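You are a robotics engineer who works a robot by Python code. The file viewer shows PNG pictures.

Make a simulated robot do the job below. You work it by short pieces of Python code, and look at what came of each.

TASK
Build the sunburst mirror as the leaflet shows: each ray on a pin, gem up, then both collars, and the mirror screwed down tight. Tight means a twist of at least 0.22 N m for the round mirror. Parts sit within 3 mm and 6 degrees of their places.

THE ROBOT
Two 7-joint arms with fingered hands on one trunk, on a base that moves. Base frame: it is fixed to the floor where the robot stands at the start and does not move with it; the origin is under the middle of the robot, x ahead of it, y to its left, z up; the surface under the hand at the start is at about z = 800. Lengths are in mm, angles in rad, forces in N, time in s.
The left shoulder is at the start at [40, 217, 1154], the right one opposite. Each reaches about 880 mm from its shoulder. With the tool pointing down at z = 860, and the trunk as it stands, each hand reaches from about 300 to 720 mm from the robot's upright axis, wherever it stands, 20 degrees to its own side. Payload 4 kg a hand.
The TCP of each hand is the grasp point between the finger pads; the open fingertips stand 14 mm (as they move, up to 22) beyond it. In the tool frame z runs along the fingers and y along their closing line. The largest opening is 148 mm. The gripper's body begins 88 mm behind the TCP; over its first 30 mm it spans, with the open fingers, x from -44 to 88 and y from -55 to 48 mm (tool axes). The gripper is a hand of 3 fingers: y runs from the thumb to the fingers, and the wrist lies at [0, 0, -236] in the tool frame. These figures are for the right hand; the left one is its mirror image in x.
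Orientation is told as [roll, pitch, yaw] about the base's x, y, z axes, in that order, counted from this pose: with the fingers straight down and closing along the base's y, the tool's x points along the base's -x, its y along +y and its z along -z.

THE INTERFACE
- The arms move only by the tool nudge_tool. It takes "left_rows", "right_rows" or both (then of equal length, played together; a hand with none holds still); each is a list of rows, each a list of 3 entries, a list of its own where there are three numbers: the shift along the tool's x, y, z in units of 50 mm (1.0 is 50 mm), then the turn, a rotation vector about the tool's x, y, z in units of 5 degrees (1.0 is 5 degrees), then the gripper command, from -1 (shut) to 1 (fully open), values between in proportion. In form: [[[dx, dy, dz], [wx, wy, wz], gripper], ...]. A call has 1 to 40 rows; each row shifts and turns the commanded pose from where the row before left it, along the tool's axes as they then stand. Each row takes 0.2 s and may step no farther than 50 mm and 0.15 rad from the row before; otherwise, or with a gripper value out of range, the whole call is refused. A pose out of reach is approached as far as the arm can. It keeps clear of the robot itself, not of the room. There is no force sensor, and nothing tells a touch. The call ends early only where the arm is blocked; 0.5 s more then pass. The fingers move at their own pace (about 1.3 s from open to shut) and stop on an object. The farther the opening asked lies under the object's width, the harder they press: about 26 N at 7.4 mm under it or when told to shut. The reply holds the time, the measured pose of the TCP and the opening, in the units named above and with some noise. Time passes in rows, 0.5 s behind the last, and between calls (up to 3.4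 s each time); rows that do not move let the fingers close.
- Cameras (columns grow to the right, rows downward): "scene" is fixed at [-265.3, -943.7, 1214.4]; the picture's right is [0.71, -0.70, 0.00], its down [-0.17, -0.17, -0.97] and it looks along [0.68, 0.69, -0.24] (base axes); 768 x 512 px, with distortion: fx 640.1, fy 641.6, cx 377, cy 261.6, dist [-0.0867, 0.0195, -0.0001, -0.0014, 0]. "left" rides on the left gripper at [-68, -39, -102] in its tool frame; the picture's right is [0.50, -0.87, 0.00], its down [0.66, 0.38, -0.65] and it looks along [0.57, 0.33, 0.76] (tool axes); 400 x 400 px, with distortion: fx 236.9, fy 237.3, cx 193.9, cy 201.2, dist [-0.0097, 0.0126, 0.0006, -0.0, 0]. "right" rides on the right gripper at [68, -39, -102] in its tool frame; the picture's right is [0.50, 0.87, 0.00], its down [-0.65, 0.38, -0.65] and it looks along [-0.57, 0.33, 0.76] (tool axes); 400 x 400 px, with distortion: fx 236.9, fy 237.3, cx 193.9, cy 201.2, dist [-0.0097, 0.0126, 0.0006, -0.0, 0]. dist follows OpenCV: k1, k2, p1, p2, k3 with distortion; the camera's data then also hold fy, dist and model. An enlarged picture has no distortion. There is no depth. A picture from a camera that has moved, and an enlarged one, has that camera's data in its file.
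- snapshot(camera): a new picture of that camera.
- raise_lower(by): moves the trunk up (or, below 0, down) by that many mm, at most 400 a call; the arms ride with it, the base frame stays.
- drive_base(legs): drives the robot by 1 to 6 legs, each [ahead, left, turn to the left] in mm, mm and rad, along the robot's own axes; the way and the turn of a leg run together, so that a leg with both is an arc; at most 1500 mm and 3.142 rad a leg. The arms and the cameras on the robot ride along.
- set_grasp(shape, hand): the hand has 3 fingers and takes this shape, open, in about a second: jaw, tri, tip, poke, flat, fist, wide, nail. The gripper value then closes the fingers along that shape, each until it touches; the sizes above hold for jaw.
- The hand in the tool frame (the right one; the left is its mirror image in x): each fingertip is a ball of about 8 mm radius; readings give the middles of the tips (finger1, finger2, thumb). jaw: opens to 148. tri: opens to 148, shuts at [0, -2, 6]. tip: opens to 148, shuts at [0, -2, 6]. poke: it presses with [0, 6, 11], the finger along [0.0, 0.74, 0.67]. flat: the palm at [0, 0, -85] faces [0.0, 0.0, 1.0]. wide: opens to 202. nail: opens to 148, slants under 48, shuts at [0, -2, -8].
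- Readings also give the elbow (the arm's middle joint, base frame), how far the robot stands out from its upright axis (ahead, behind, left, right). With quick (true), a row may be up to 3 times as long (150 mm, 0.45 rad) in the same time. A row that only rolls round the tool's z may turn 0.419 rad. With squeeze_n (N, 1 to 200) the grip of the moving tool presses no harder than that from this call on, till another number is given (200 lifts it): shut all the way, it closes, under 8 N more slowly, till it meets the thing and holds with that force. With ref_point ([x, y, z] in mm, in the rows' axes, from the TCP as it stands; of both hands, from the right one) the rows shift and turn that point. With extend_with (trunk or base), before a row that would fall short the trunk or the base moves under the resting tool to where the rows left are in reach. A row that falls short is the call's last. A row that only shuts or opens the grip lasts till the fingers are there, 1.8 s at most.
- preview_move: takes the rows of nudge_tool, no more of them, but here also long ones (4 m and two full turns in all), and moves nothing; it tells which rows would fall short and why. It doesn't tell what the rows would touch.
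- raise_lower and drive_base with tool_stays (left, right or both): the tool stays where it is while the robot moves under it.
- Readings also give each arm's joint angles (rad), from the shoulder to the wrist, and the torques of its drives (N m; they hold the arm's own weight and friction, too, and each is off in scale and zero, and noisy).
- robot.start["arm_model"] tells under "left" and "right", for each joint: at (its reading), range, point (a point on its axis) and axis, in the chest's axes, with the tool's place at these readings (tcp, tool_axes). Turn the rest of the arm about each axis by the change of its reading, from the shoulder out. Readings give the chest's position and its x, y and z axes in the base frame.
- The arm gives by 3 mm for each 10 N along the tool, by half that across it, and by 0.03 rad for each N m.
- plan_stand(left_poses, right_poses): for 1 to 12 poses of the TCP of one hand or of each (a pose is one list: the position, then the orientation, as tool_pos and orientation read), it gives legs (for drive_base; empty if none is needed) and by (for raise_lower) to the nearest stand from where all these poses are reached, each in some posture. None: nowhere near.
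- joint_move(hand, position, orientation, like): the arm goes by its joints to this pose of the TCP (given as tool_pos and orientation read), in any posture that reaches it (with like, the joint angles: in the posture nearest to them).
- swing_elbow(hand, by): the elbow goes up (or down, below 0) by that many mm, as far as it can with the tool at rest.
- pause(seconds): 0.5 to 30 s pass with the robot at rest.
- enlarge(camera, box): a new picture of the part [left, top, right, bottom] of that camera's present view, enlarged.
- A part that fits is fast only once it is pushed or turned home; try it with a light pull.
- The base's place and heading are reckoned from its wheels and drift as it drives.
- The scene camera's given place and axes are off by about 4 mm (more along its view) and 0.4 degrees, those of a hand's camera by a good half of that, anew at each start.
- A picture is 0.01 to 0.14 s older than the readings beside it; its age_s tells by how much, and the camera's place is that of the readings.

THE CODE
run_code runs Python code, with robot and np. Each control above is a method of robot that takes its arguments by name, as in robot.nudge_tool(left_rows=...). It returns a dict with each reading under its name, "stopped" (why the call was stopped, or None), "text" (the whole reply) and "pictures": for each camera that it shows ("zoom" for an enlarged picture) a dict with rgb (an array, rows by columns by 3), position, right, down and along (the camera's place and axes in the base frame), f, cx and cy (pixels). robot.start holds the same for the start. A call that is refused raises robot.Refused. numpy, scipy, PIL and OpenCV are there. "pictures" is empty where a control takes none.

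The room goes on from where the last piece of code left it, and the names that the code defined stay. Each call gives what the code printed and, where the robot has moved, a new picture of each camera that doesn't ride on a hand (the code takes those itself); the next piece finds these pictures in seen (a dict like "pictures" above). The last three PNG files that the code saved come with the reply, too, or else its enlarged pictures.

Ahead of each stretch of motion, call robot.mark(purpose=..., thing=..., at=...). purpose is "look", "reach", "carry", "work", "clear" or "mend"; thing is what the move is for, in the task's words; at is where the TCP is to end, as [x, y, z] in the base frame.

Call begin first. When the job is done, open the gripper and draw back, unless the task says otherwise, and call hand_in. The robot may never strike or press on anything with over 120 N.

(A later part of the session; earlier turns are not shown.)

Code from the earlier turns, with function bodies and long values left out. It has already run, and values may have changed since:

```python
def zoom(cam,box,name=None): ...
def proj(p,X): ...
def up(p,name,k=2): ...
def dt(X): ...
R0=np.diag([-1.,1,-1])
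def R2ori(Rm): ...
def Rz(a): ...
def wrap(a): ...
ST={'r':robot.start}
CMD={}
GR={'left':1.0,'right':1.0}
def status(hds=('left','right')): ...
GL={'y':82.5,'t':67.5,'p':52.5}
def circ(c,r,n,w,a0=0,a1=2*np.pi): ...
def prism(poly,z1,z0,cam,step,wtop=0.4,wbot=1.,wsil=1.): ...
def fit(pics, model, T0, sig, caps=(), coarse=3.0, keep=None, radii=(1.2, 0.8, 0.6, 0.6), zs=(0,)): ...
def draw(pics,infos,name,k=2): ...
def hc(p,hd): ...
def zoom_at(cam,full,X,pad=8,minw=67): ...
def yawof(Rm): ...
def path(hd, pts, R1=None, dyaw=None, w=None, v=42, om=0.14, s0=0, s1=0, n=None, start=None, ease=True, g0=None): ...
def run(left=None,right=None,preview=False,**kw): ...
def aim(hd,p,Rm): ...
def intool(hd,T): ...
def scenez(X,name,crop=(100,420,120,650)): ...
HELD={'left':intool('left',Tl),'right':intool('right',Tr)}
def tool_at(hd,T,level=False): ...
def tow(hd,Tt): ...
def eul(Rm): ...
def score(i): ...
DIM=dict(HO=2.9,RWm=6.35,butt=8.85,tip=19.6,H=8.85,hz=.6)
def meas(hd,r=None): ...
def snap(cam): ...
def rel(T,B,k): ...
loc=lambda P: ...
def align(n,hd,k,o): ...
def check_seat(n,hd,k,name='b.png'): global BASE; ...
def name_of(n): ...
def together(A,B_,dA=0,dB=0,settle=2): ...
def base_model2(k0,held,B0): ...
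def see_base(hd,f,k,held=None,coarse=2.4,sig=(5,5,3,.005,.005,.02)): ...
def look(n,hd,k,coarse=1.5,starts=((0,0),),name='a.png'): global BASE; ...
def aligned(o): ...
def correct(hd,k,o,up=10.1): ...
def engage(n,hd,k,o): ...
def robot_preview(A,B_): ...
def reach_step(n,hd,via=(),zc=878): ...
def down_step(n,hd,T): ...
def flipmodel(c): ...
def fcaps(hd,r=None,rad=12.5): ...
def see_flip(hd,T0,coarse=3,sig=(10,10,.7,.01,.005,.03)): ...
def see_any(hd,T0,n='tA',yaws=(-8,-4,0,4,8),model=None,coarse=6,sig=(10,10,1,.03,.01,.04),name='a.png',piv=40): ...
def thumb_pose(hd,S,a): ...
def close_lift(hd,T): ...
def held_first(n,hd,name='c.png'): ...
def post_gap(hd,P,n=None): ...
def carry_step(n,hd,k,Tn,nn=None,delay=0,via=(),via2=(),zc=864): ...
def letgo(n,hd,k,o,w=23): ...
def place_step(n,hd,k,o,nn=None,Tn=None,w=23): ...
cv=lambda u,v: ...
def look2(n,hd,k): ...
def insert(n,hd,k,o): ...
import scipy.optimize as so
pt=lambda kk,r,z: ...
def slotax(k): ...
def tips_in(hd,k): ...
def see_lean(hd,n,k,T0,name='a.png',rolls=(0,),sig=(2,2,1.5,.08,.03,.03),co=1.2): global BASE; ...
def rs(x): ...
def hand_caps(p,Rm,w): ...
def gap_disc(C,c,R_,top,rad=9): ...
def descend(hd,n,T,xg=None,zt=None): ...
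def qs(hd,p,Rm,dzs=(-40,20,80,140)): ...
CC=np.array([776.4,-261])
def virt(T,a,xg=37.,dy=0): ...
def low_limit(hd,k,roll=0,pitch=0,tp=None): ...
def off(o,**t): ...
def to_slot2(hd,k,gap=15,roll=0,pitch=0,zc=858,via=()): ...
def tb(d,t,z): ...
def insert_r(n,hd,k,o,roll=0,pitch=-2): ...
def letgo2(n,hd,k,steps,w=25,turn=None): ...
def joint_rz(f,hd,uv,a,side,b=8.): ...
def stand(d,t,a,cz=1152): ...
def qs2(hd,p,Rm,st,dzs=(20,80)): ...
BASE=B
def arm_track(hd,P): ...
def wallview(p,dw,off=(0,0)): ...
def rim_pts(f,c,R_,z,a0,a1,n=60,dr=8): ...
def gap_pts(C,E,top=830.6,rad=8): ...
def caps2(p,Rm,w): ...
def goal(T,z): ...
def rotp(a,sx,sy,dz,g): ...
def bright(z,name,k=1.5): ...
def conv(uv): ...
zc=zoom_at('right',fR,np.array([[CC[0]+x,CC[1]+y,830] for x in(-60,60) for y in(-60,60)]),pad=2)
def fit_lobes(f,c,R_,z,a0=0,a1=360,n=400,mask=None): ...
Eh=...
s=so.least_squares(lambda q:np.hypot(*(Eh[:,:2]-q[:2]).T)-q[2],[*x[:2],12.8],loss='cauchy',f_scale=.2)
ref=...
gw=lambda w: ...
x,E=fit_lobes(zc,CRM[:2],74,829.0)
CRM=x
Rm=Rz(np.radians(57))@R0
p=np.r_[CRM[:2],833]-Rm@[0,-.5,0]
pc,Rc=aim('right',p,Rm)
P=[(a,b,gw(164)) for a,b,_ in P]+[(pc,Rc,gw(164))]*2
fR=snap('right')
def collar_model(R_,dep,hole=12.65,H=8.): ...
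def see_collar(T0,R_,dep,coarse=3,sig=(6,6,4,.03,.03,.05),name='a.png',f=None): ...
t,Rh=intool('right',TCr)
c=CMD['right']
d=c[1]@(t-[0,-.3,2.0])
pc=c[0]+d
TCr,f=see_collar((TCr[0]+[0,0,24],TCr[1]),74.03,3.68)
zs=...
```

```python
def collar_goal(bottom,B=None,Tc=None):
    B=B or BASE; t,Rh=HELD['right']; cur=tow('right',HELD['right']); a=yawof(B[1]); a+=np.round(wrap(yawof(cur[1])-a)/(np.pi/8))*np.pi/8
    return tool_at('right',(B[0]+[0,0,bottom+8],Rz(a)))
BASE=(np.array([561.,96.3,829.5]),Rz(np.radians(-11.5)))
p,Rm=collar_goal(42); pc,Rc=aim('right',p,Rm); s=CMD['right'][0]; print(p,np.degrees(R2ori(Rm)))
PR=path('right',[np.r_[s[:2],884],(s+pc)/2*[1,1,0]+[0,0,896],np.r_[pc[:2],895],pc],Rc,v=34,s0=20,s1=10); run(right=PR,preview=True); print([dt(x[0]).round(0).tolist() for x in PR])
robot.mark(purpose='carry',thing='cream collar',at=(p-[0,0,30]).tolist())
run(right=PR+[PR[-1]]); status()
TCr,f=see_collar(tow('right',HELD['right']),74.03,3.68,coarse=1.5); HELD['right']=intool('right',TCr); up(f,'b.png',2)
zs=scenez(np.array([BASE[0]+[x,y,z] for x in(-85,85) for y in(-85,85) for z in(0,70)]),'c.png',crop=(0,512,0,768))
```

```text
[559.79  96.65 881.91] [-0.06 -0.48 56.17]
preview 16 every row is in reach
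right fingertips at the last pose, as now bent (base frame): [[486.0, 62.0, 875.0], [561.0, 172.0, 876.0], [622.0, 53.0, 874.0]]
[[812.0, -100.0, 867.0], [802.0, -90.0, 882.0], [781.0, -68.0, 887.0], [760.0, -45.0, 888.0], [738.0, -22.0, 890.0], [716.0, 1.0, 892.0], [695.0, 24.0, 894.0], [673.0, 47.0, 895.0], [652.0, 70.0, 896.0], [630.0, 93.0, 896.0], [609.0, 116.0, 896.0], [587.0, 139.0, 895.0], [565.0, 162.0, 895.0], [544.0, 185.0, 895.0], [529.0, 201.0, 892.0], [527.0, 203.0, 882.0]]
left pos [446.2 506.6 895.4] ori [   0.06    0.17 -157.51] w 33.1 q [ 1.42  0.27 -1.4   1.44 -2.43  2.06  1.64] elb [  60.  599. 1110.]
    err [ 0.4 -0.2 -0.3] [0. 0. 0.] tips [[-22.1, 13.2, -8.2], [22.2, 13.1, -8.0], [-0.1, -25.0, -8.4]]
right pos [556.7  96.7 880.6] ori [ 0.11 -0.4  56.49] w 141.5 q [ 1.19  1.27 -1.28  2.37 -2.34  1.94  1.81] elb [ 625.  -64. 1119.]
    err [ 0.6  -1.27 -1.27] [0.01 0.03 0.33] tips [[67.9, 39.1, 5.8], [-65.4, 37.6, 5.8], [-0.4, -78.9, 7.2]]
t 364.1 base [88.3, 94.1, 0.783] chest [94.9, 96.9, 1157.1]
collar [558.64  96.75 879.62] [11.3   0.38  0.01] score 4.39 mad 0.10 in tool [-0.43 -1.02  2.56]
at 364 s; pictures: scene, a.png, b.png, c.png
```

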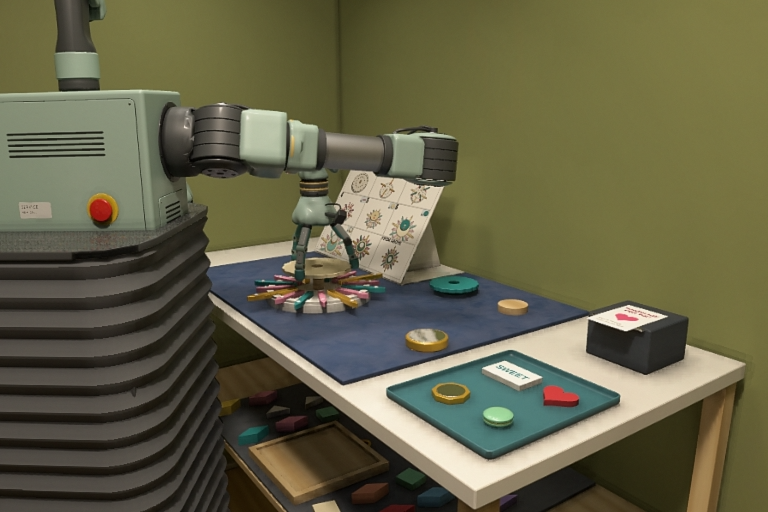

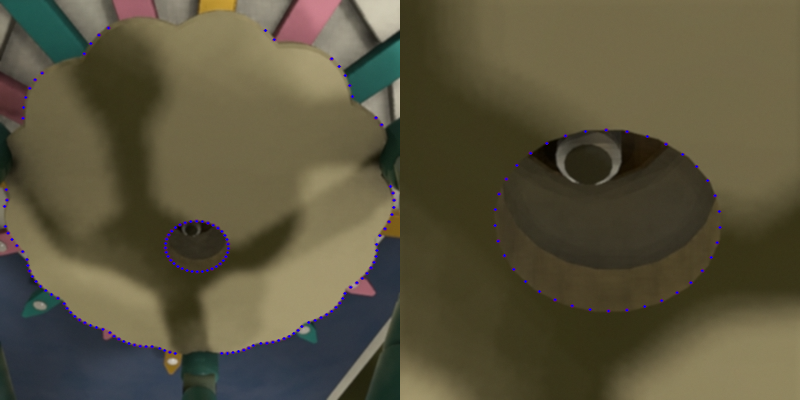

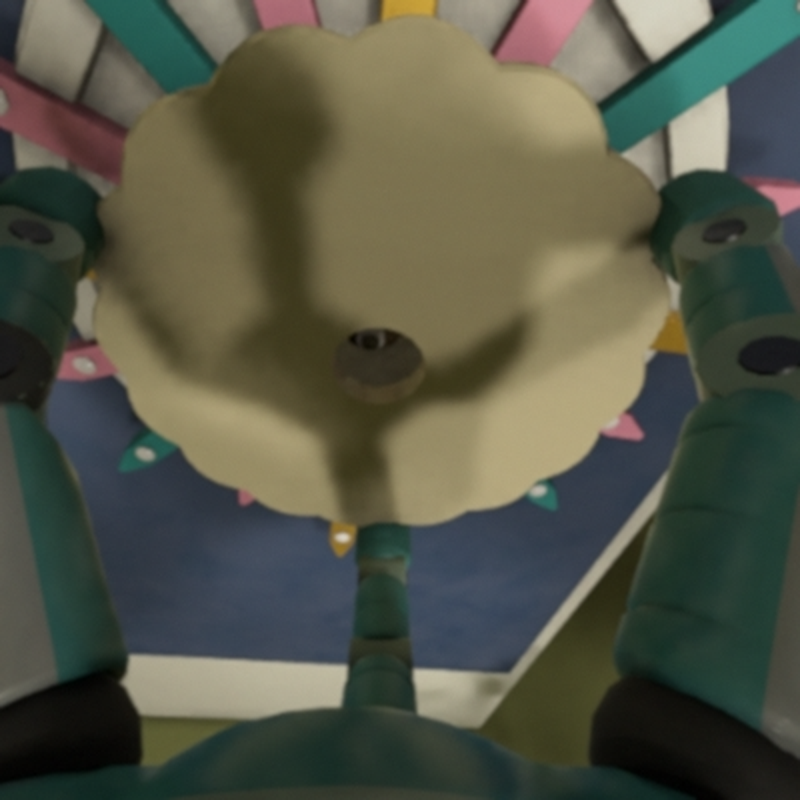

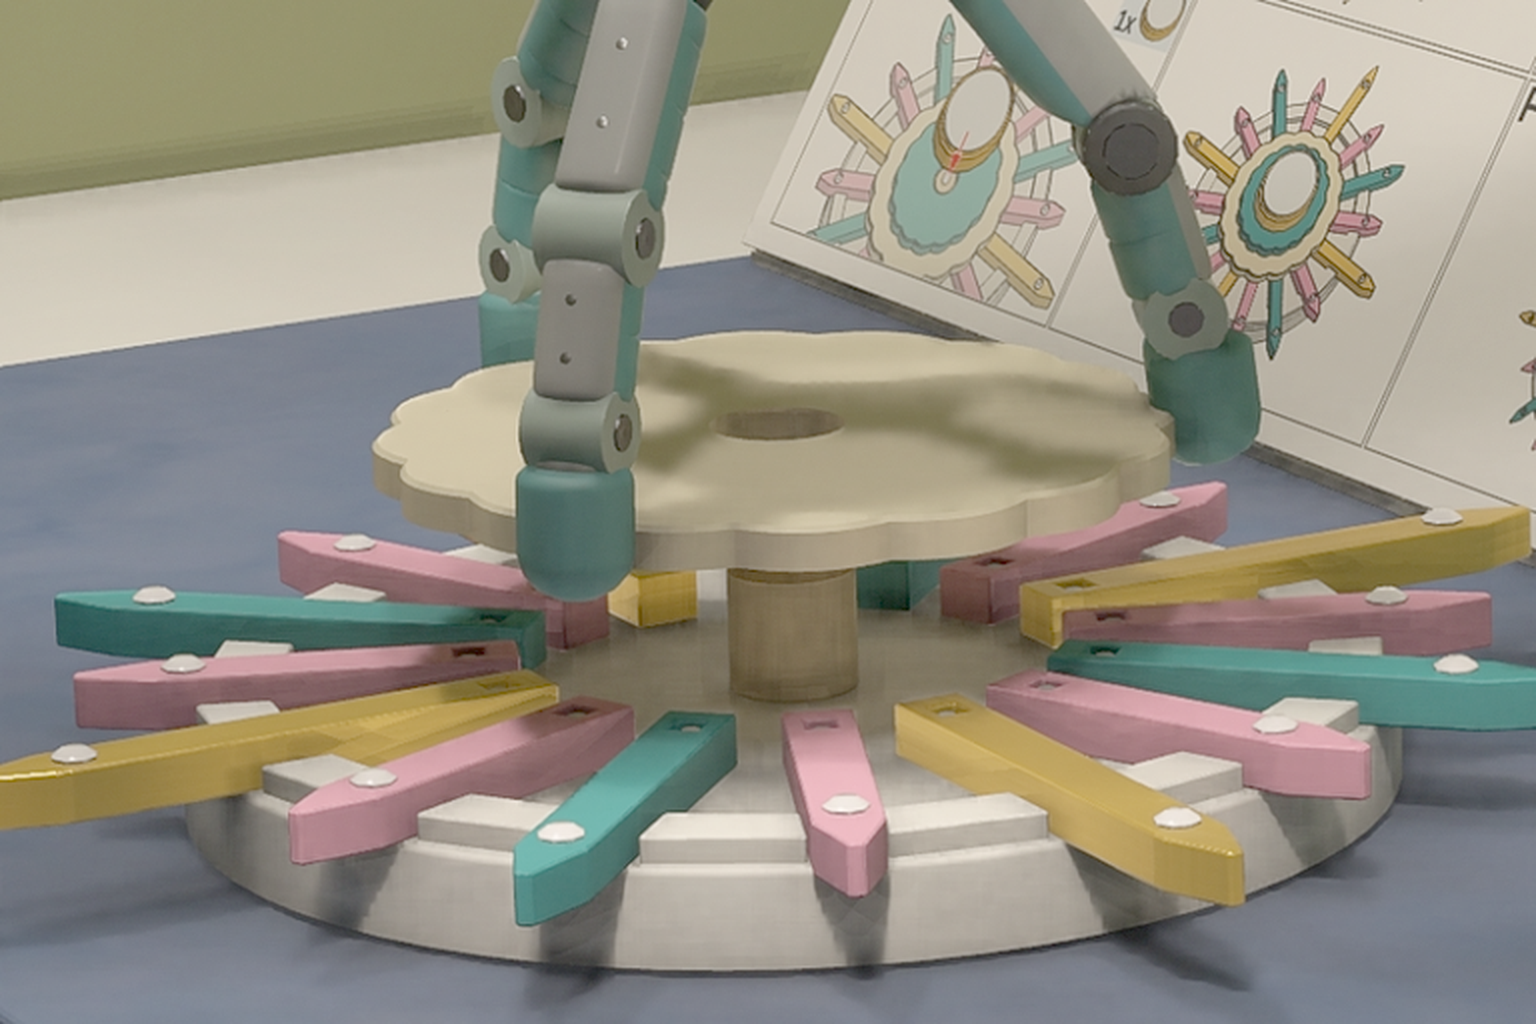

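```python
def kind(k): return 'y' if k%4==0 else 't' if k%2==0 else 'p'
def asm_model(B0,discs,rmin=0,screw=True,post=True,wS=3.):
    # discs: (top centre in the base frame, outer radius, hole radius, thickness)
    def f(cam):
        E=[]
        for k in range(16):
            Rk=Rz(k*np.pi/8); o=Rk@[60,0,9]; cl=Rk.T@(cam-o); g=GL[kind(k)]; W=DIM['RWm']; tp=DIM['tip']
            poly=[(-DIM['butt'],-W),(g+5,-W),(g+tp,-1.3),(g+tp,1.3),(g+5,W),(-DIM['butt'],W)]
            e=prism(poly,-.15,-DIM['H'],cl,3.,wbot=.25,wtop=.15,wsil=.7)+circ([g,0,0.4],3.95,10,.5)
            E+=[(o+Rk@a,Rk@b,w) for a,b,w in e if a[0]+60>rmin and not(a[2]<-5 and 33<a[0]<53)]
        if screw: E+=circ([0,0,36.5],SCR_T,20,wS)
        if post: E+=circ([0,0,24.0],11.6,28,wS*.4,np.arctan2(cam[1],cam[0])+1.7,np.arctan2(cam[1],cam[0])+2*np.pi-1.7)
        P=np.array([e[0] for e in E]); ok=np.ones(len(E),bool)
        for c,Ro,Rh,H in discs:
            c=B0[1].T@(c-B0[0])
            for z in(c[2],c[2]-H):
                s=(z-P[:,2])/(cam[2]-P[:,2]); X=P+(cam-P)*s[:,None]; r=np.hypot(*(X[:,:2]-c[:2]).T); ok&=~((s>0)&(r<Ro+2)&(r>Rh-.7))
        return [e for e,k_ in zip(E,ok) if k_]
    return f
SCR_T=2.9
def see_asm(f,discs,coarse=3,name='a.png',hd='right',**kw):
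    global BASE
    B=(BASE[0],Rz(yawof(BASE[1]))); pics=[f]
    for box in((0,0,150,150),(125,0,275,150),(250,0,400,150),(20,150,170,300),(230,150,380,300)): pics.append(hc(zoom(hd,box),hd))
    pics=pics[1:]+[zoom_at(hd,f,[B[0]+[x,y,z] for x in(-13,13) for y in(-13,13) for z in(24,37)],pad=3)]
    T,i=fit(pics,asm_model(B,discs,**kw),B,(5,5,3,.004,.004,.02),coarse=coarse,caps=fcaps(hd),zs=(-1.5,0,1.5),radii=(1.2,.8,.6))
    B=(T[0],Rz(yawof(T[1]))); T,i=fit(pics,asm_model(B,discs,**kw),B,(5,5,3,.004,.004,.02),coarse=0,caps=fcaps(hd),radii=(.7,.5,.4))
    print('base',T[0],eul(T[1]),'n',i['n'],'mad %.2f score %.2f'%(i['mad'],score(i))); BASE=T
    if name: draw([pics[0],pics[2],pics[-1]],[i]*3,name,1)
    return T
def crel(Tc):
    d=Tc[0]+Tc[1]@[0,0,-8]-BASE[0]; d[:2]-=(BASE[1]@[0,0,24.5])[:2]; a=np.degrees(wrap(16*(yawof(Tc[1])-yawof(BASE[1])))/16); print('   collar off',d.round(2),'yaw %.1f'%a,'tilt',eul(Tc[1])[1:]); return d,a
B=see_asm(f,[(TCr[0],74,12.65,8)],post=False); d,a=crel(TCr)
```

```text
base [561.26  97.11 829.99] [-11.5   -0.04   0.12] n 194 mad 0.18 score 4.22
   collar off [-2.65 -0.32 41.64] yaw 0.3 tilt [0.38 0.01]
at 364 s; pictures: a.png
```

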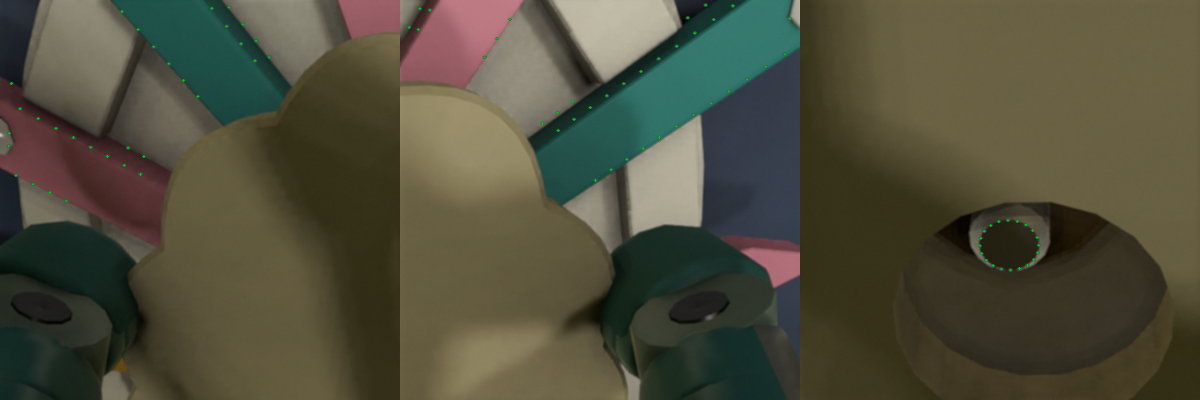

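```python
def mv(steps,hd='right',g=None,yaw=0):
    c=CMD[hd]; return [(c[0]+np.array(s,float),Rz(np.radians(yaw))@c[1],GR[hd] if g is None else g) for s in steps]
def clook(R_,dep,extra=()):
    Tc,f=see_collar(tow('right',HELD['right']),R_,dep,coarse=1.5,name=None); HELD['right']=intool('right',Tc)
    see_asm(f,[(Tc[0],R_,12.65,8)]+list(extra),post=False); return (Tc,)+crel(Tc)
dx,dy=-d[0]*.9,-d[1]*.9; dz=26.8-d[2]
run(right=mv([(dx*.7,dy*.7,dz*.12),(dx,dy,dz*.4),(dx,dy,dz*.75),(dx,dy,dz),(dx,dy,dz),(dx,dy,dz)]))
TCr,d,a=clook(74.03,3.68); zs=scenez(np.array([BASE[0]+[x,y,z] for x in(-45,45) for y in(-45,45) for z in(10,50)]),'c.png',crop=(0,512,0,768))
```

```text
collar [559.79  97.94 863.38] [11.32  0.38  0.1 ] score 3.89 mad 0.12 in tool [-0.56 -1.08  2.95]
base [561.43  97.35 828.95] [-11.42   0.    -0.01] n 269 mad 0.19 score 3.66
   collar off [-1.7   0.59 26.43] yaw 0.2 tilt [0.38 0.1 ]
at 365 s; pictures: scene, a.png, c.png
```

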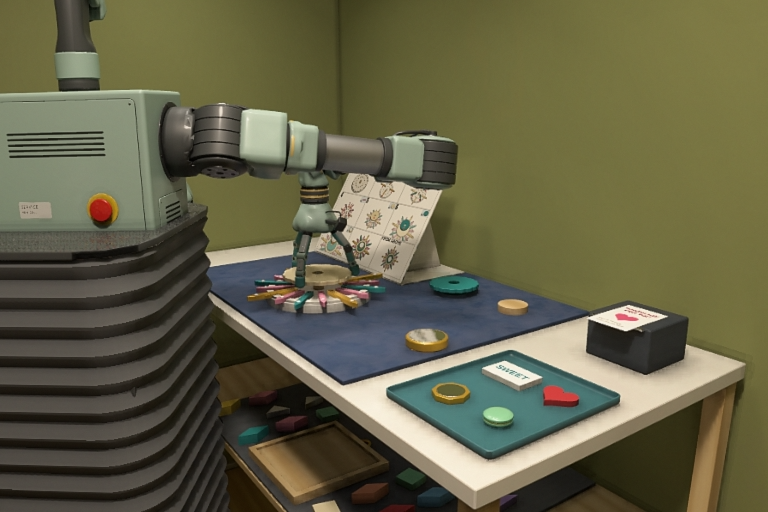

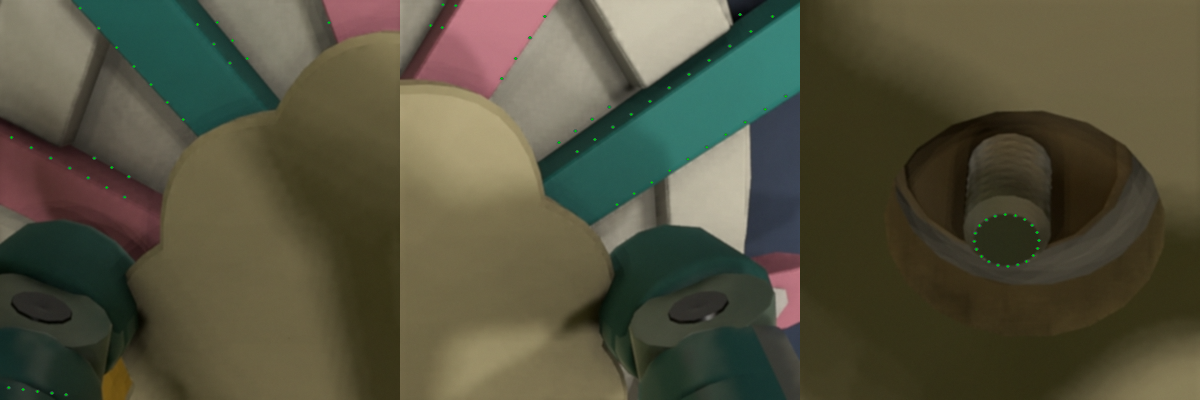

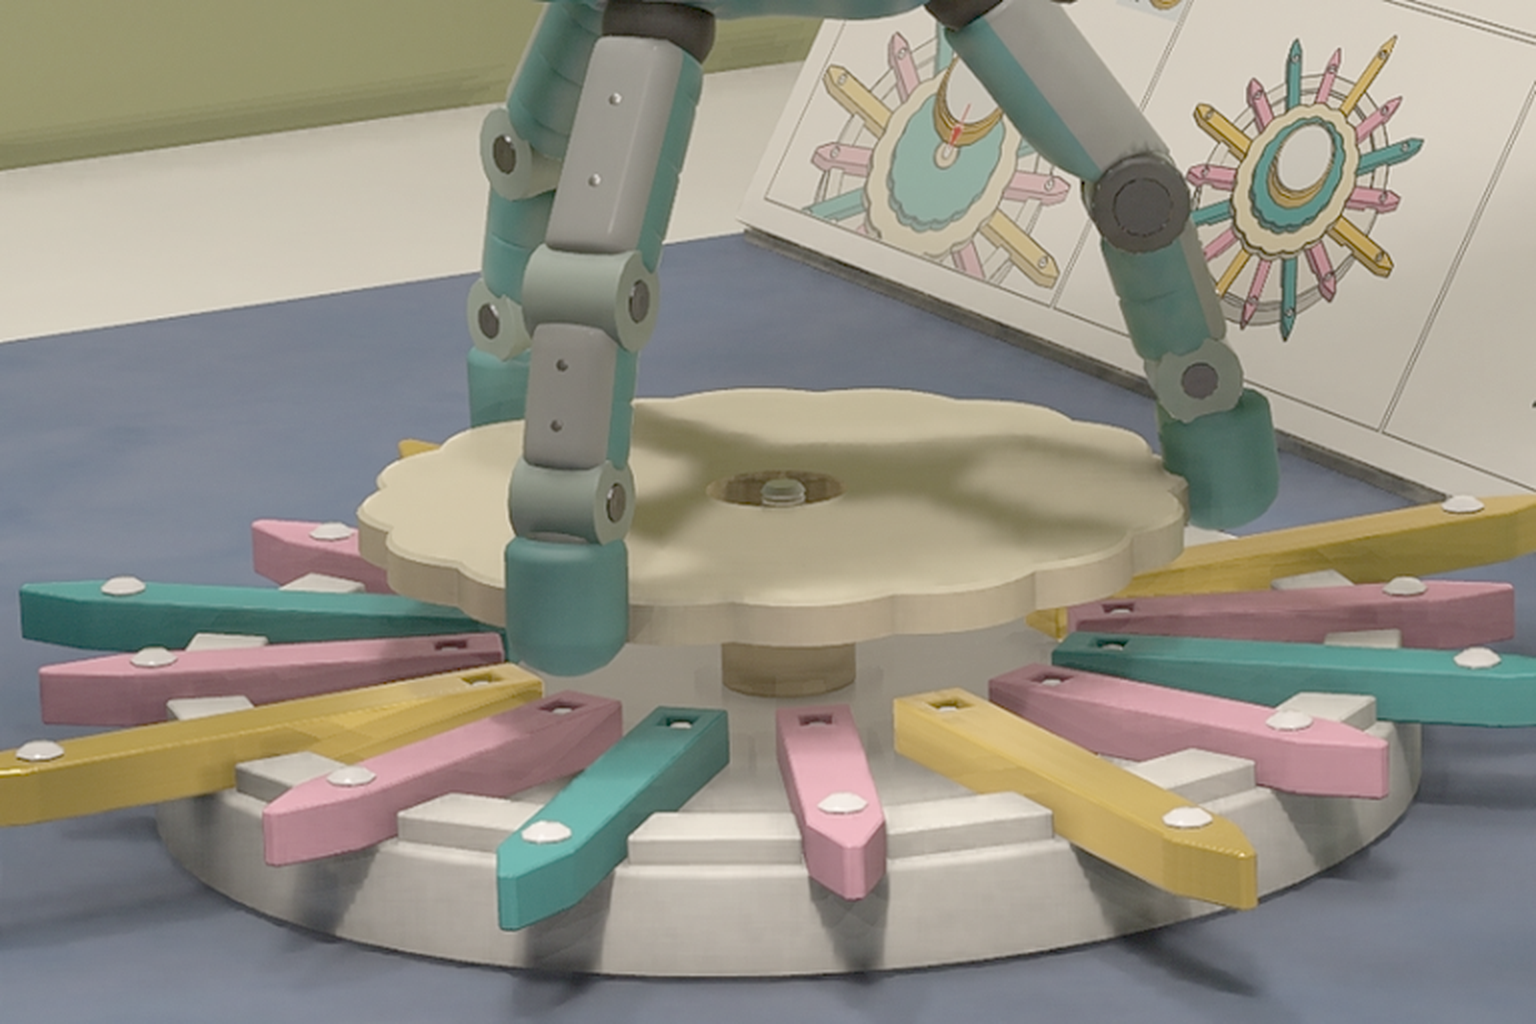

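```python
dx,dy=-d[0]*.85,-d[1]*.85; dz=21.5-d[2]
run(right=mv([(dx,dy,0),(dx,dy,dz*.15),(dx,dy,dz*.45),(dx,dy,dz*.8),(dx,dy,dz),(dx,dy,dz)]))
TCr,d,a=clook(74.03,3.68); print(ST['r']['right_fingertips'],ST['r']['right_width'])
```

```text
collar [562.62  96.45 859.62] [11.28  0.39  0.12] score 3.73 mad 0.18 in tool [-0.52 -1.22  2.91]
base [562.26  96.47 829.53] [-11.46  -0.04   0.05] n 292 mad 0.16 score 3.70
   collar off [ 0.33  0.01 22.09] yaw 0.2 tilt [0.39 0.12]
[[67.1, 39.0, 5.9], [-65.4, 37.6, 5.8], [-0.4, -78.9, 7.2]] 141.6
at 367 s; pictures: scene, a.png
```

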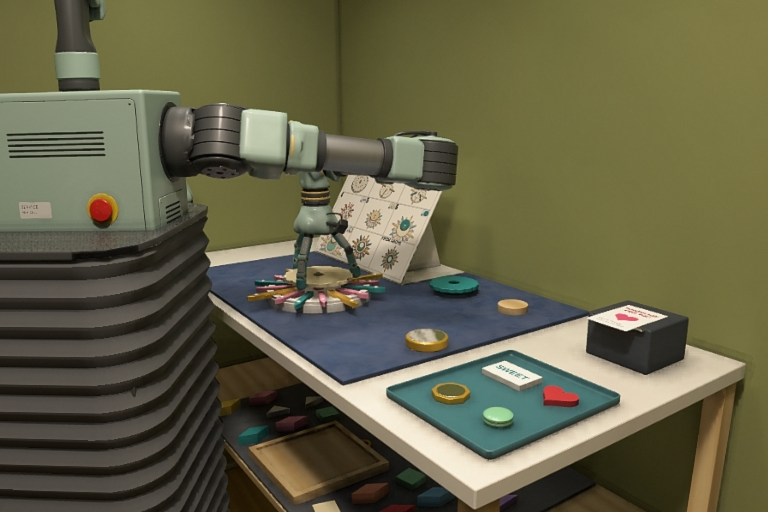

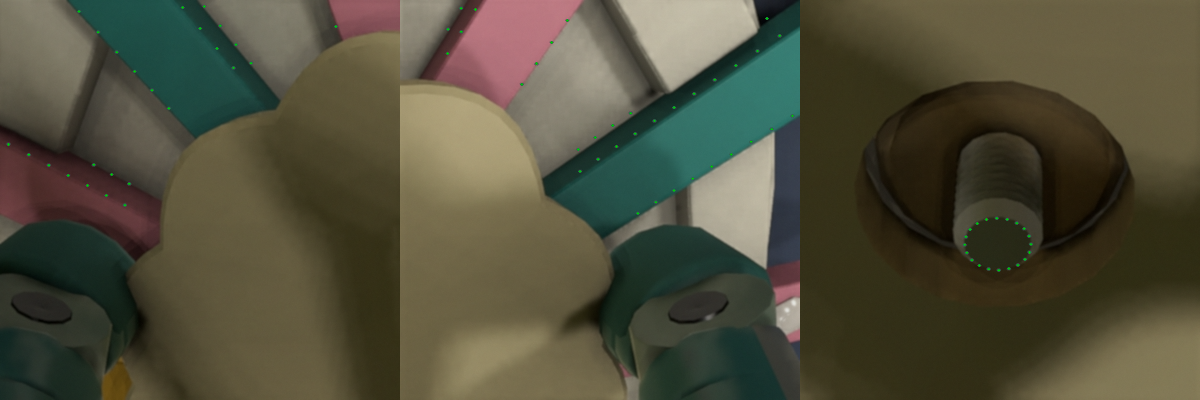

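```python
dx,dy=-d[0]*.5,-d[1]*.5; dz=12.0-d[2]
run(right=mv([(dx,dy,dz*s) for s in(.12,.35,.6,.82,.95,1,1)]))
TCr,d,a=clook(74.03,3.68); print(ST['r']['right_fingertips'],ST['r']['right_width']); status()
```

```text
collar [563.5   96.47 848.94] [11.02  0.17 -0.11] score 3.71 mad 0.13 in tool [-0.8  -1.18  2.99]
base [562.52  96.19 828.9 ] [-11.44   0.02   0.03] n 316 mad 0.17 score 3.82
   collar off [ 0.95  0.28 12.04] yaw -0.0 tilt [ 0.17 -0.11]
[[67.1, 39.0, 5.9], [-65.1, 36.7, 5.7], [0.1, -78.4, 6.0]] 141.1
left pos [446.1 507.  895.3] ori [   0.06    0.17 -157.51] w 33.1 q [ 1.42  0.27 -1.4   1.44 -2.43  2.06  1.64] elb [  59.  597. 1111.]
    err [ 0.3  0.2 -0.4] [0. 0. 0.] tips [[-22.1, 13.2, -8.2], [22.2, 13.1, -8.0], [-0.1, -25.0, -8.4]]
right pos [562.07  96.44 851.92] ori [ 0.11 -0.4  56.49] w 141.1 q [ 1.11  1.27 -1.3   2.33 -2.38  1.86  1.83] elb [ 626.  -62. 1106.]
    err [ 2.3  -1.31 -0.09] [-0.15  0.09  0.37] tips [[67.1, 39.0, 5.9], [-65.1, 36.7, 5.7], [0.1, -78.4, 6.0]]
t 368.2 base [88.3, 94.2, 0.783] chest [94.6, 97.1, 1157.1]
at 368 s; pictures: scene, a.png
```

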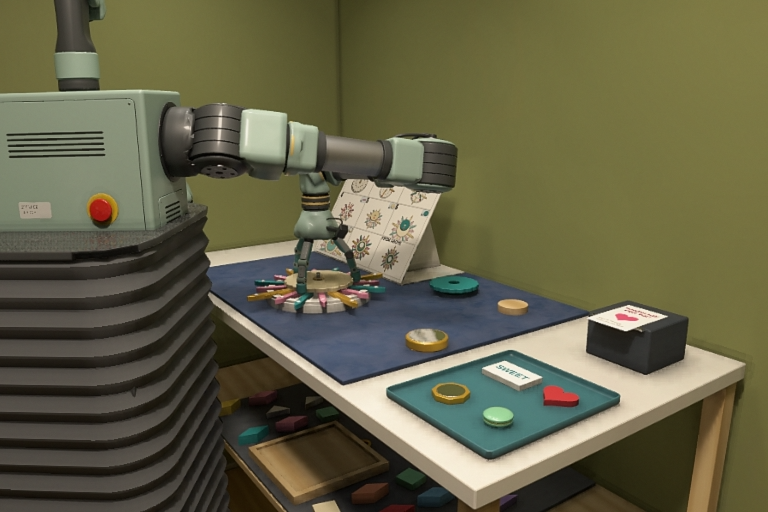

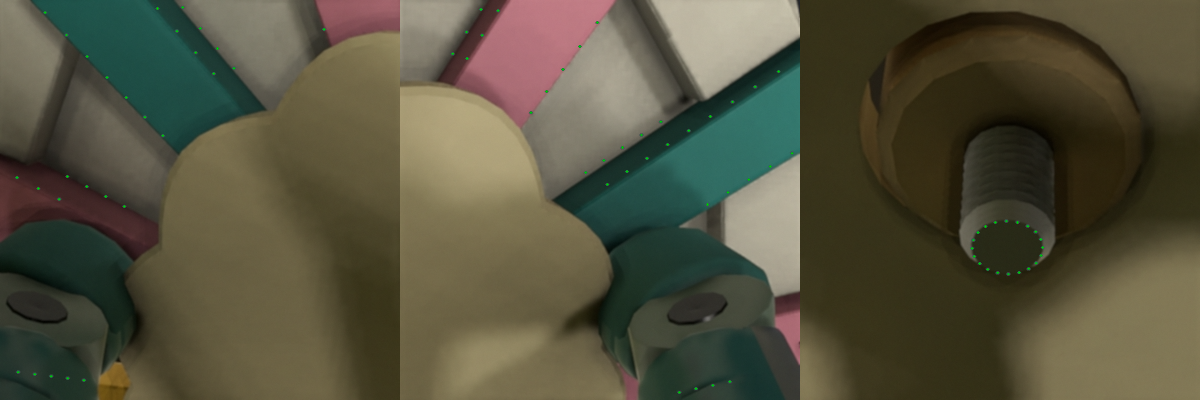

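```python
robot.mark(purpose='clear',thing='cream collar',at=(meas('right')[0]+[0,0,25]).tolist())
run(right=mv([(-.5,-.1,0),(-.5,-.1,.5),(-.5,-.1,4),(-.5,-.1,12),(-.5,-.1,22)],g=gw(158)))
T0=(BASE[0]+[0,0,17],TCr[1]); Tc,f=see_collar(T0,74.03,3.68,coarse=2.1,name=None); see_asm(f,[(Tc[0],74,12.65,8)],post=False); d,a=crel(Tc); CREAM=Tc; up(f,'b.png',2)
zs=scenez(np.array([BASE[0]+[x,y,z] for x in(-45,45) for y in(-45,45) for z in(10,50)]),'c.png',crop=(0,512,0,768))
```

```text
collar [561.4   97.43 845.78] [11.19  0.23 -0.73] score 3.67 mad 0.15 in tool [-0.33 -1.6  28.52]
base [560.54  97.6  828.92] [-11.49   0.06  -0.04] n 436 mad 0.18 score 4.14
   collar off [ 0.82 -0.28  8.85] yaw 0.2 tilt [ 0.23 -0.73]
at 371 s; pictures: scene, a.png, b.png, c.png
```

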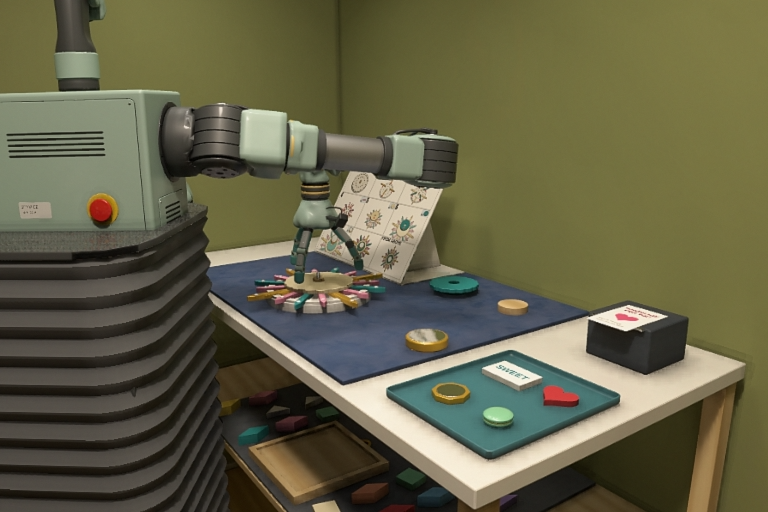

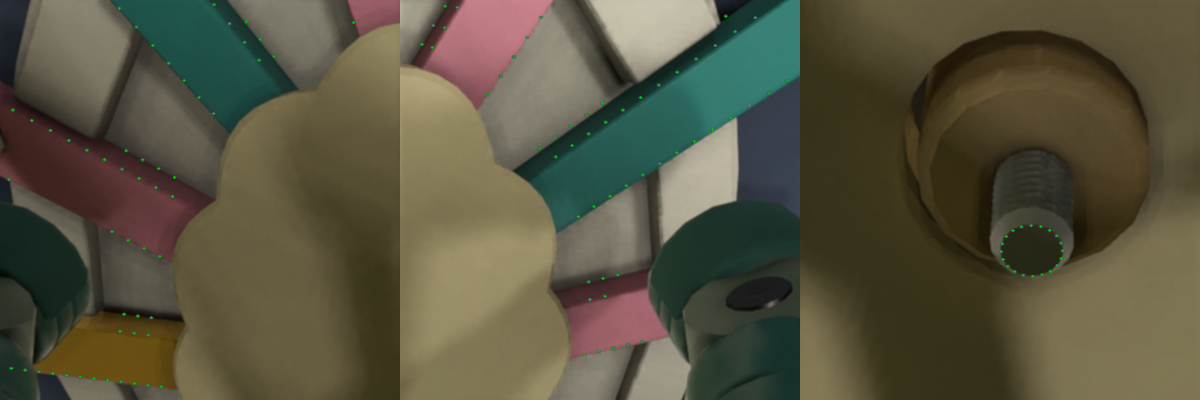

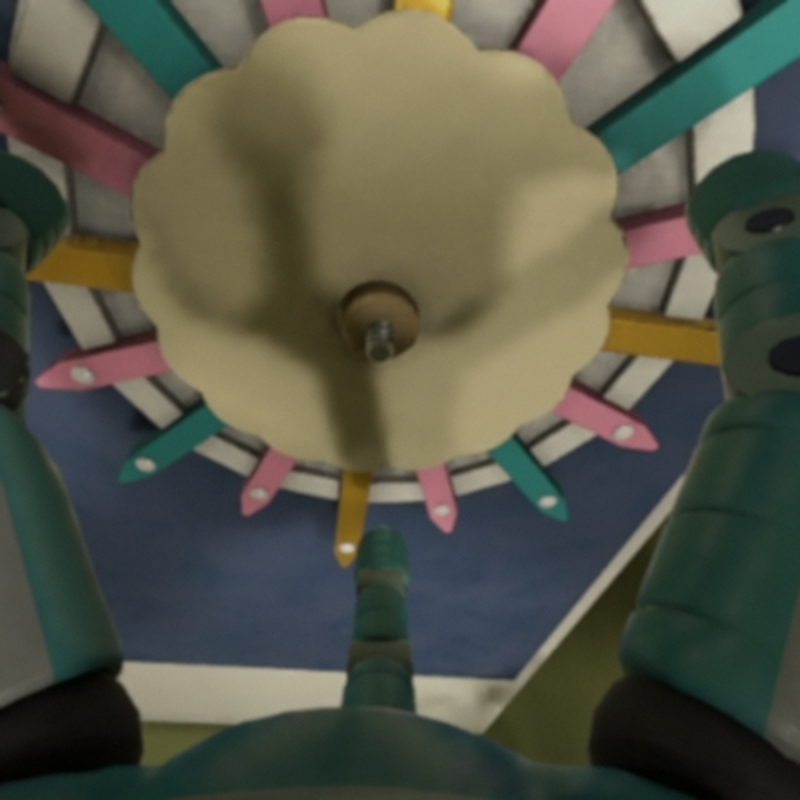

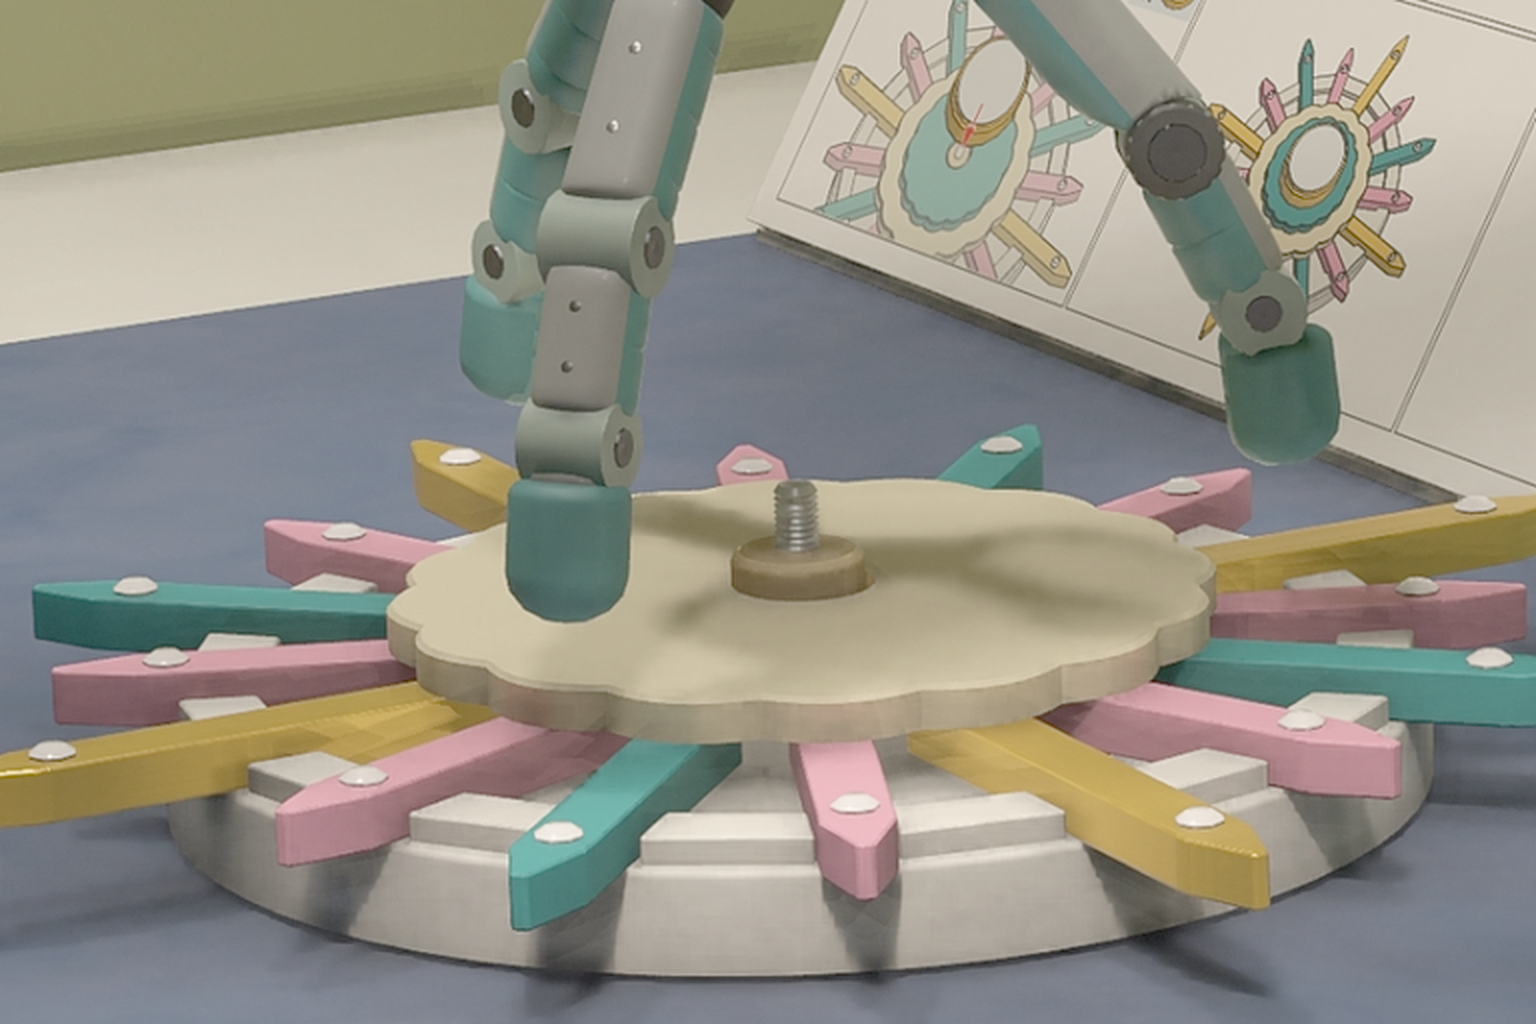

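```python
TCc=np.array([791.7,-88.6]); s=CMD['right'][0]; Rm=Rz(np.radians(56.5))@R0; p=np.r_[TCc,860]; pc,Rc=aim('right',p,Rm)
PR=path('right',[tb(560,170,884),tb(700,65,882),pc+[0,0,12],pc],Rc,v=40); PR=[(a,b,gw(158) if j<2 else gw(126)) for j,(a,b,_) in enumerate(PR)]
print([dt(x[0]).round(0).tolist() for x in PR]); run(right=PR,preview=True)
robot.mark(purpose='reach',thing='teal collar',at=[*TCc,832])
run(right=PR+[PR[-1]]); status()
fR=snap('right'); up(fR,'b.png',2)
zc=zoom_at('right',fR,np.array([[TCc[0]+x,TCc[1]+y,830] for x in(-46,46) for y in(-46,46)]),pad=2)
x,E=fit_lobes(zc,TCc,54,829.8); TEA=x
Eh=rim_pts(zoom_at('right',fR,np.array([[x[0]+a,x[1]+b,830] for a in(-16,16) for b in(-16,16)]),pad=2),x[:2],12.8,829.8,0,360,72,2.5)
s=so.least_squares(lambda q:np.hypot(*(Eh[:,:2]-q[:2]).T)-q[2],[*x[:2],12.8],loss='cauchy',f_scale=.2); print('hole',s.x)
```

```text
[[538.0, 194.0, 877.0], [555.0, 177.0, 881.0], [582.0, 154.0, 884.0], [610.0, 133.0, 883.0], [638.0, 112.0, 883.0], [666.0, 91.0, 882.0], [696.0, 72.0, 882.0], [730.0, 65.0, 879.0], [765.0, 65.0, 875.0], [789.0, 65.0, 870.0], [793.0, 65.0, 860.0]]
preview 11 every row is in reach
right fingertips at the last pose, as now bent (base frame): [[715.0, -127.0, 856.0], [798.0, -3.0, 856.0], [864.0, -137.0, 857.0]]
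left pos [445.9 506.9 895.2] ori [   0.06    0.17 -157.51] w 33.1 q [ 1.42  0.27 -1.4   1.44 -2.43  2.06  1.64] elb [  55.  598. 1108.]
    err [ 0.1  0.1 -0.5] [0. 0. 0.] tips [[-22.1, 13.2, -8.2], [22.2, 13.1, -8.0], [-0.1, -25.0, -8.4]]
right pos [791.3 -91.5 860.4] ori [ 0.11 -0.23 56.09] w 124.9 q [ 1.1   1.51 -1.26  1.45 -2.09  1.68  0.81] elb [ 599. -139. 1146.]
    err [ 0.21 -2.63  0.69] [ 0.09  0.1  -0.02] tips [[62.6, 35.6, 6.5], [-60.4, 36.0, 5.8], [0.0, -70.9, 5.7]]
t 373.4 base [88.3, 94.1, 0.783] chest [95.6, 97.9, 1157.1]
centre [792.41 -85.78] R 54.02 depth 2.68 lobe at 11.66 deg mad 0.12 n 366
hole [792.45 -84.98  12.7 ]
at 373 s; pictures: scene, b.png
```

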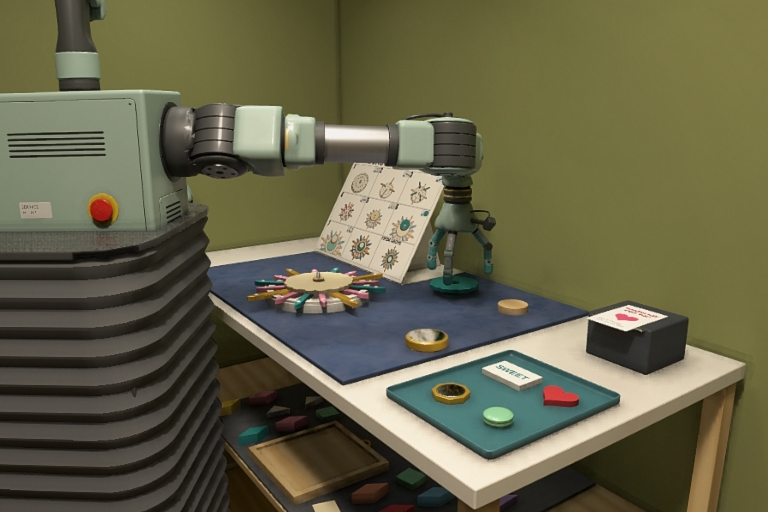

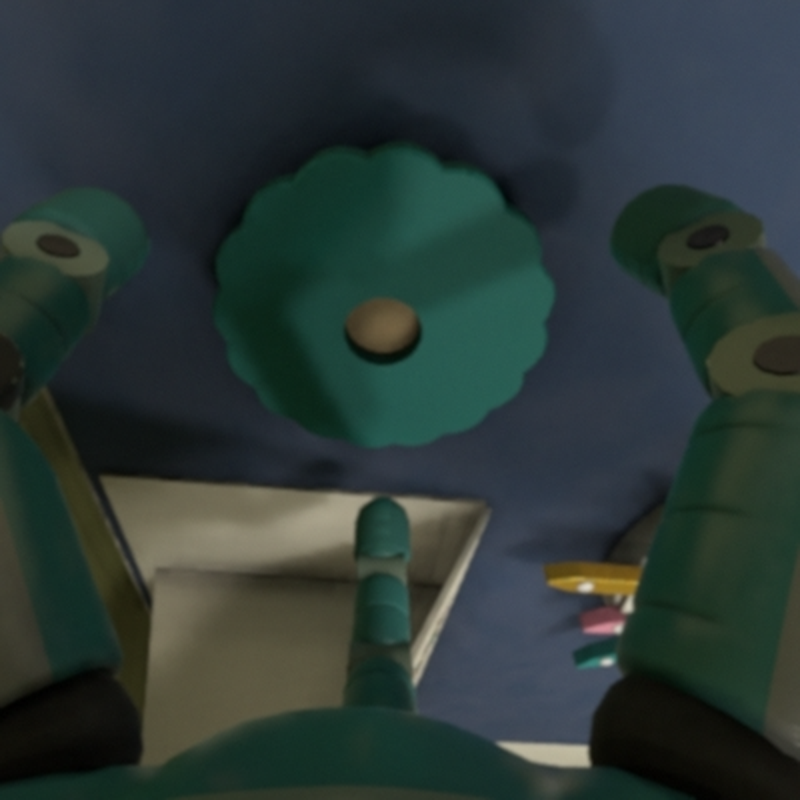

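```python
Rm=Rz(np.radians(56.7))@R0; p=np.r_[TEA[:2]+[0,.4],832.5]-Rm@[0,-.5,0]; pc,Rc=aim('right',p,Rm)
P=path('right',[pc+[0,0,15],pc],Rc,v=12,s1=12); run(right=P+[P[-1]])
TT,f=see_collar((np.r_[TEA[:2],829.8],Rz(np.radians(11.66))),54.02,2.68)
t,Rh=intool('right',TT); c=CMD['right']; d=c[1]@(t-[0,-.5,2.4]); print(d); assert np.abs(d).max()<5
pc=c[0]+d
run(right=[(pc,c[1],GR['right'])]*(2 if np.abs(d).max()>1 else 0)+[(pc,c[1],-1)]*3+[(pc+[0,0,z],c[1],-1) for z in(1.5,4,9,16,24)],squeeze_n=12); status()
TT,f=see_collar((TT[0]+[0,0,24],TT[1]),54.02,2.68); HELD['right']=intool('right',TT)
```

```text
collar [792.08 -85.31 830.4 ] [11.7   0.32 -0.67] score 3.80 mad 0.13 in tool [ 2.02 -1.66  1.18]
[-0.14 -2.32  1.22]
left pos [446.2 506.9 895.3] ori [   0.06    0.17 -157.51] w 33.1 q [ 1.42  0.27 -1.4   1.44 -2.43  2.06  1.64] elb [  55.  598. 1108.]
    err [ 0.4  0.1 -0.4] [0. 0. 0.] tips [[-22.1, 13.2, -8.2], [22.2, 13.1, -8.0], [-0.1, -25.0, -8.4]]
right pos [791.1 -83.1 858.1] ori [ 0.11 -0.29 56.55] w 98.7 q [ 1.09  1.5  -1.25  1.46 -2.1   1.68  0.82] elb [ 602. -136. 1140.]
    err [0.13 1.66 0.64] [ 0.34  0.06 -0.16] tips [[50.0, 28.1, 5.8], [-49.9, 28.9, 6.1], [0.1, -60.1, 5.9]]
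t 378.6 base [88.3, 94.1, 0.783] chest [95.8, 98.0, 1157.0]
collar [793.73 -83.68 855.13] [11.81  0.53 -0.45] score 3.58 mad 0.11 in tool [-1.55 -2.05  2.34]
at 379 s; pictures: scene, a.png
```

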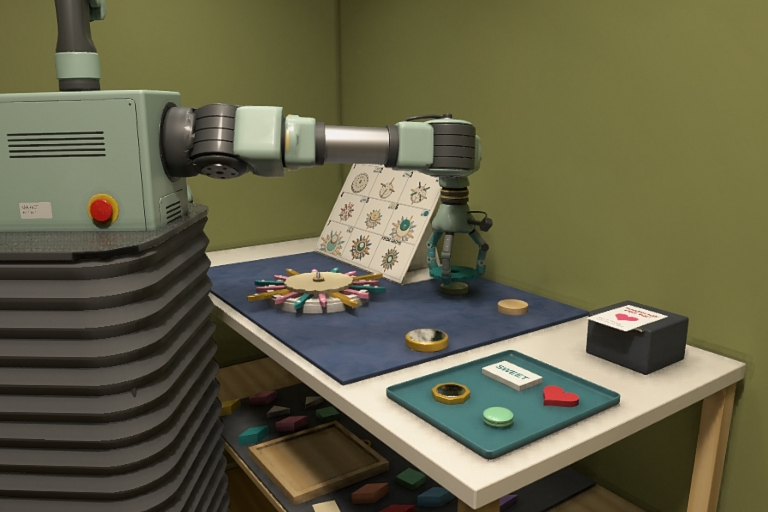

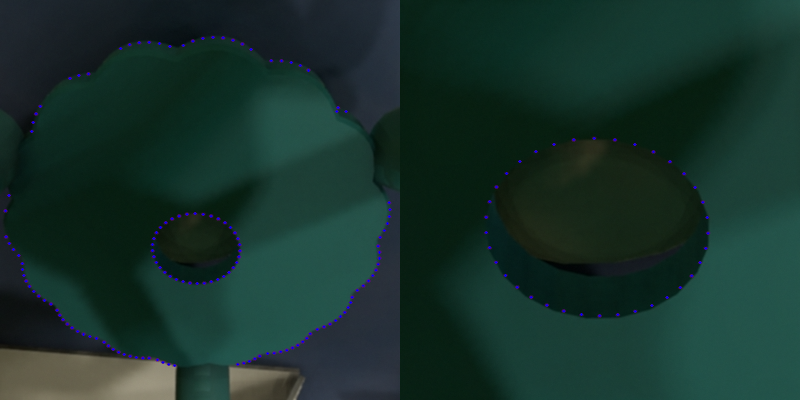

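```python
BASE=(np.array([561.6,96.9,829.3]),Rz(np.radians(-11.47)))
p,Rm=collar_goal(44); pc,Rc=aim('right',p,Rm); s=CMD['right'][0]; print(p,np.degrees(R2ori(Rm)))
PR=path('right',[s+[0,0,22]-tb(15,0,0),tb(690,70,892),tb(590,150,896),np.r_[pc[:2],893],pc],Rc,v=34,s0=20,s1=10)
PR+=[PR[-1]]+[(pc+[0,0,z],Rc,-1) for z in(-2,-6,-11,-15,-16.5,-16.5)]
run(right=PR,preview=True); print([dt(x[0]).round(0).tolist() for x in PR])
robot.mark(purpose='carry',thing='teal collar',at=(p-[0,0,25]).tolist())
run(right=PR); status()
cream=lambda:(BASE[0]+[0.8,-.3,17],74,12.65,8)
TT,d,a=clook(54.02,2.68,[cream()])
```

```text
[559.02  96.75 883.62] [-0.01 -0.82 55.8 ]
preview 19 every row is in reach
right fingertips at the last pose, as now bent (base frame): [[509.0, 69.0, 860.0], [564.0, 152.0, 861.0], [609.0, 62.0, 861.0]]
[[786.0, 69.0, 867.0], [768.0, 69.0, 879.0], [737.0, 69.0, 885.0], [705.0, 71.0, 890.0], [676.0, 83.0, 892.0], [650.0, 102.0, 894.0], [625.0, 122.0, 895.0], [600.0, 142.0, 895.0], [575.0, 163.0, 895.0], [551.0, 183.0, 894.0], [534.0, 198.0, 891.0], [530.0, 201.0, 884.0], [530.0, 201.0, 884.0], [530.0, 201.0, 882.0], [530.0, 201.0, 878.0], [530.0, 201.0, 873.0], [530.0, 201.0, 869.0], [530.0, 201.0, 867.0], [530.0, 201.0, 867.0]]
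left pos [446.2 506.9 895.3] ori [   0.06    0.17 -157.51] w 33.1 q [ 1.43  0.27 -1.4   1.44 -2.43  2.06  1.64] elb [  59.  598. 1110.]
    err [ 0.4  0.1 -0.4] [0. 0. 0.] tips [[-22.1, 13.2, -8.2], [22.2, 13.1, -8.0], [-0.1, -25.0, -8.4]]
right pos [560.6  95.6 866.4] ori [-0.23 -0.8  55.92] w 98.7 q [ 1.21  1.28 -1.35  2.36 -2.35  1.88  1.84] elb [ 626.  -66. 1116.]
    err [ 1.78 -0.24 -0.7 ] [ 0.03 -0.08 -0.02] tips [[50.0, 28.1, 5.8], [-49.3, 28.6, 5.7], [0.1, -60.1, 5.9]]
t 382.9 base [88.3, 94.1, 0.783] chest [94.2, 98.1, 1153.1]
collar [562.89  94.94 863.3 ] [11.34  0.02 -0.53] score 3.89 mad 0.17 in tool [-1.71 -2.18  2.8 ]
base [561.38  96.56 828.56] [-11.66   0.07  -0.01] n 361 mad 0.16 score 3.63
   collar off [ 1.49 -1.69 26.74] yaw 0.5 tilt [ 0.02 -0.53]
at 383 s; pictures: scene, a.png
```

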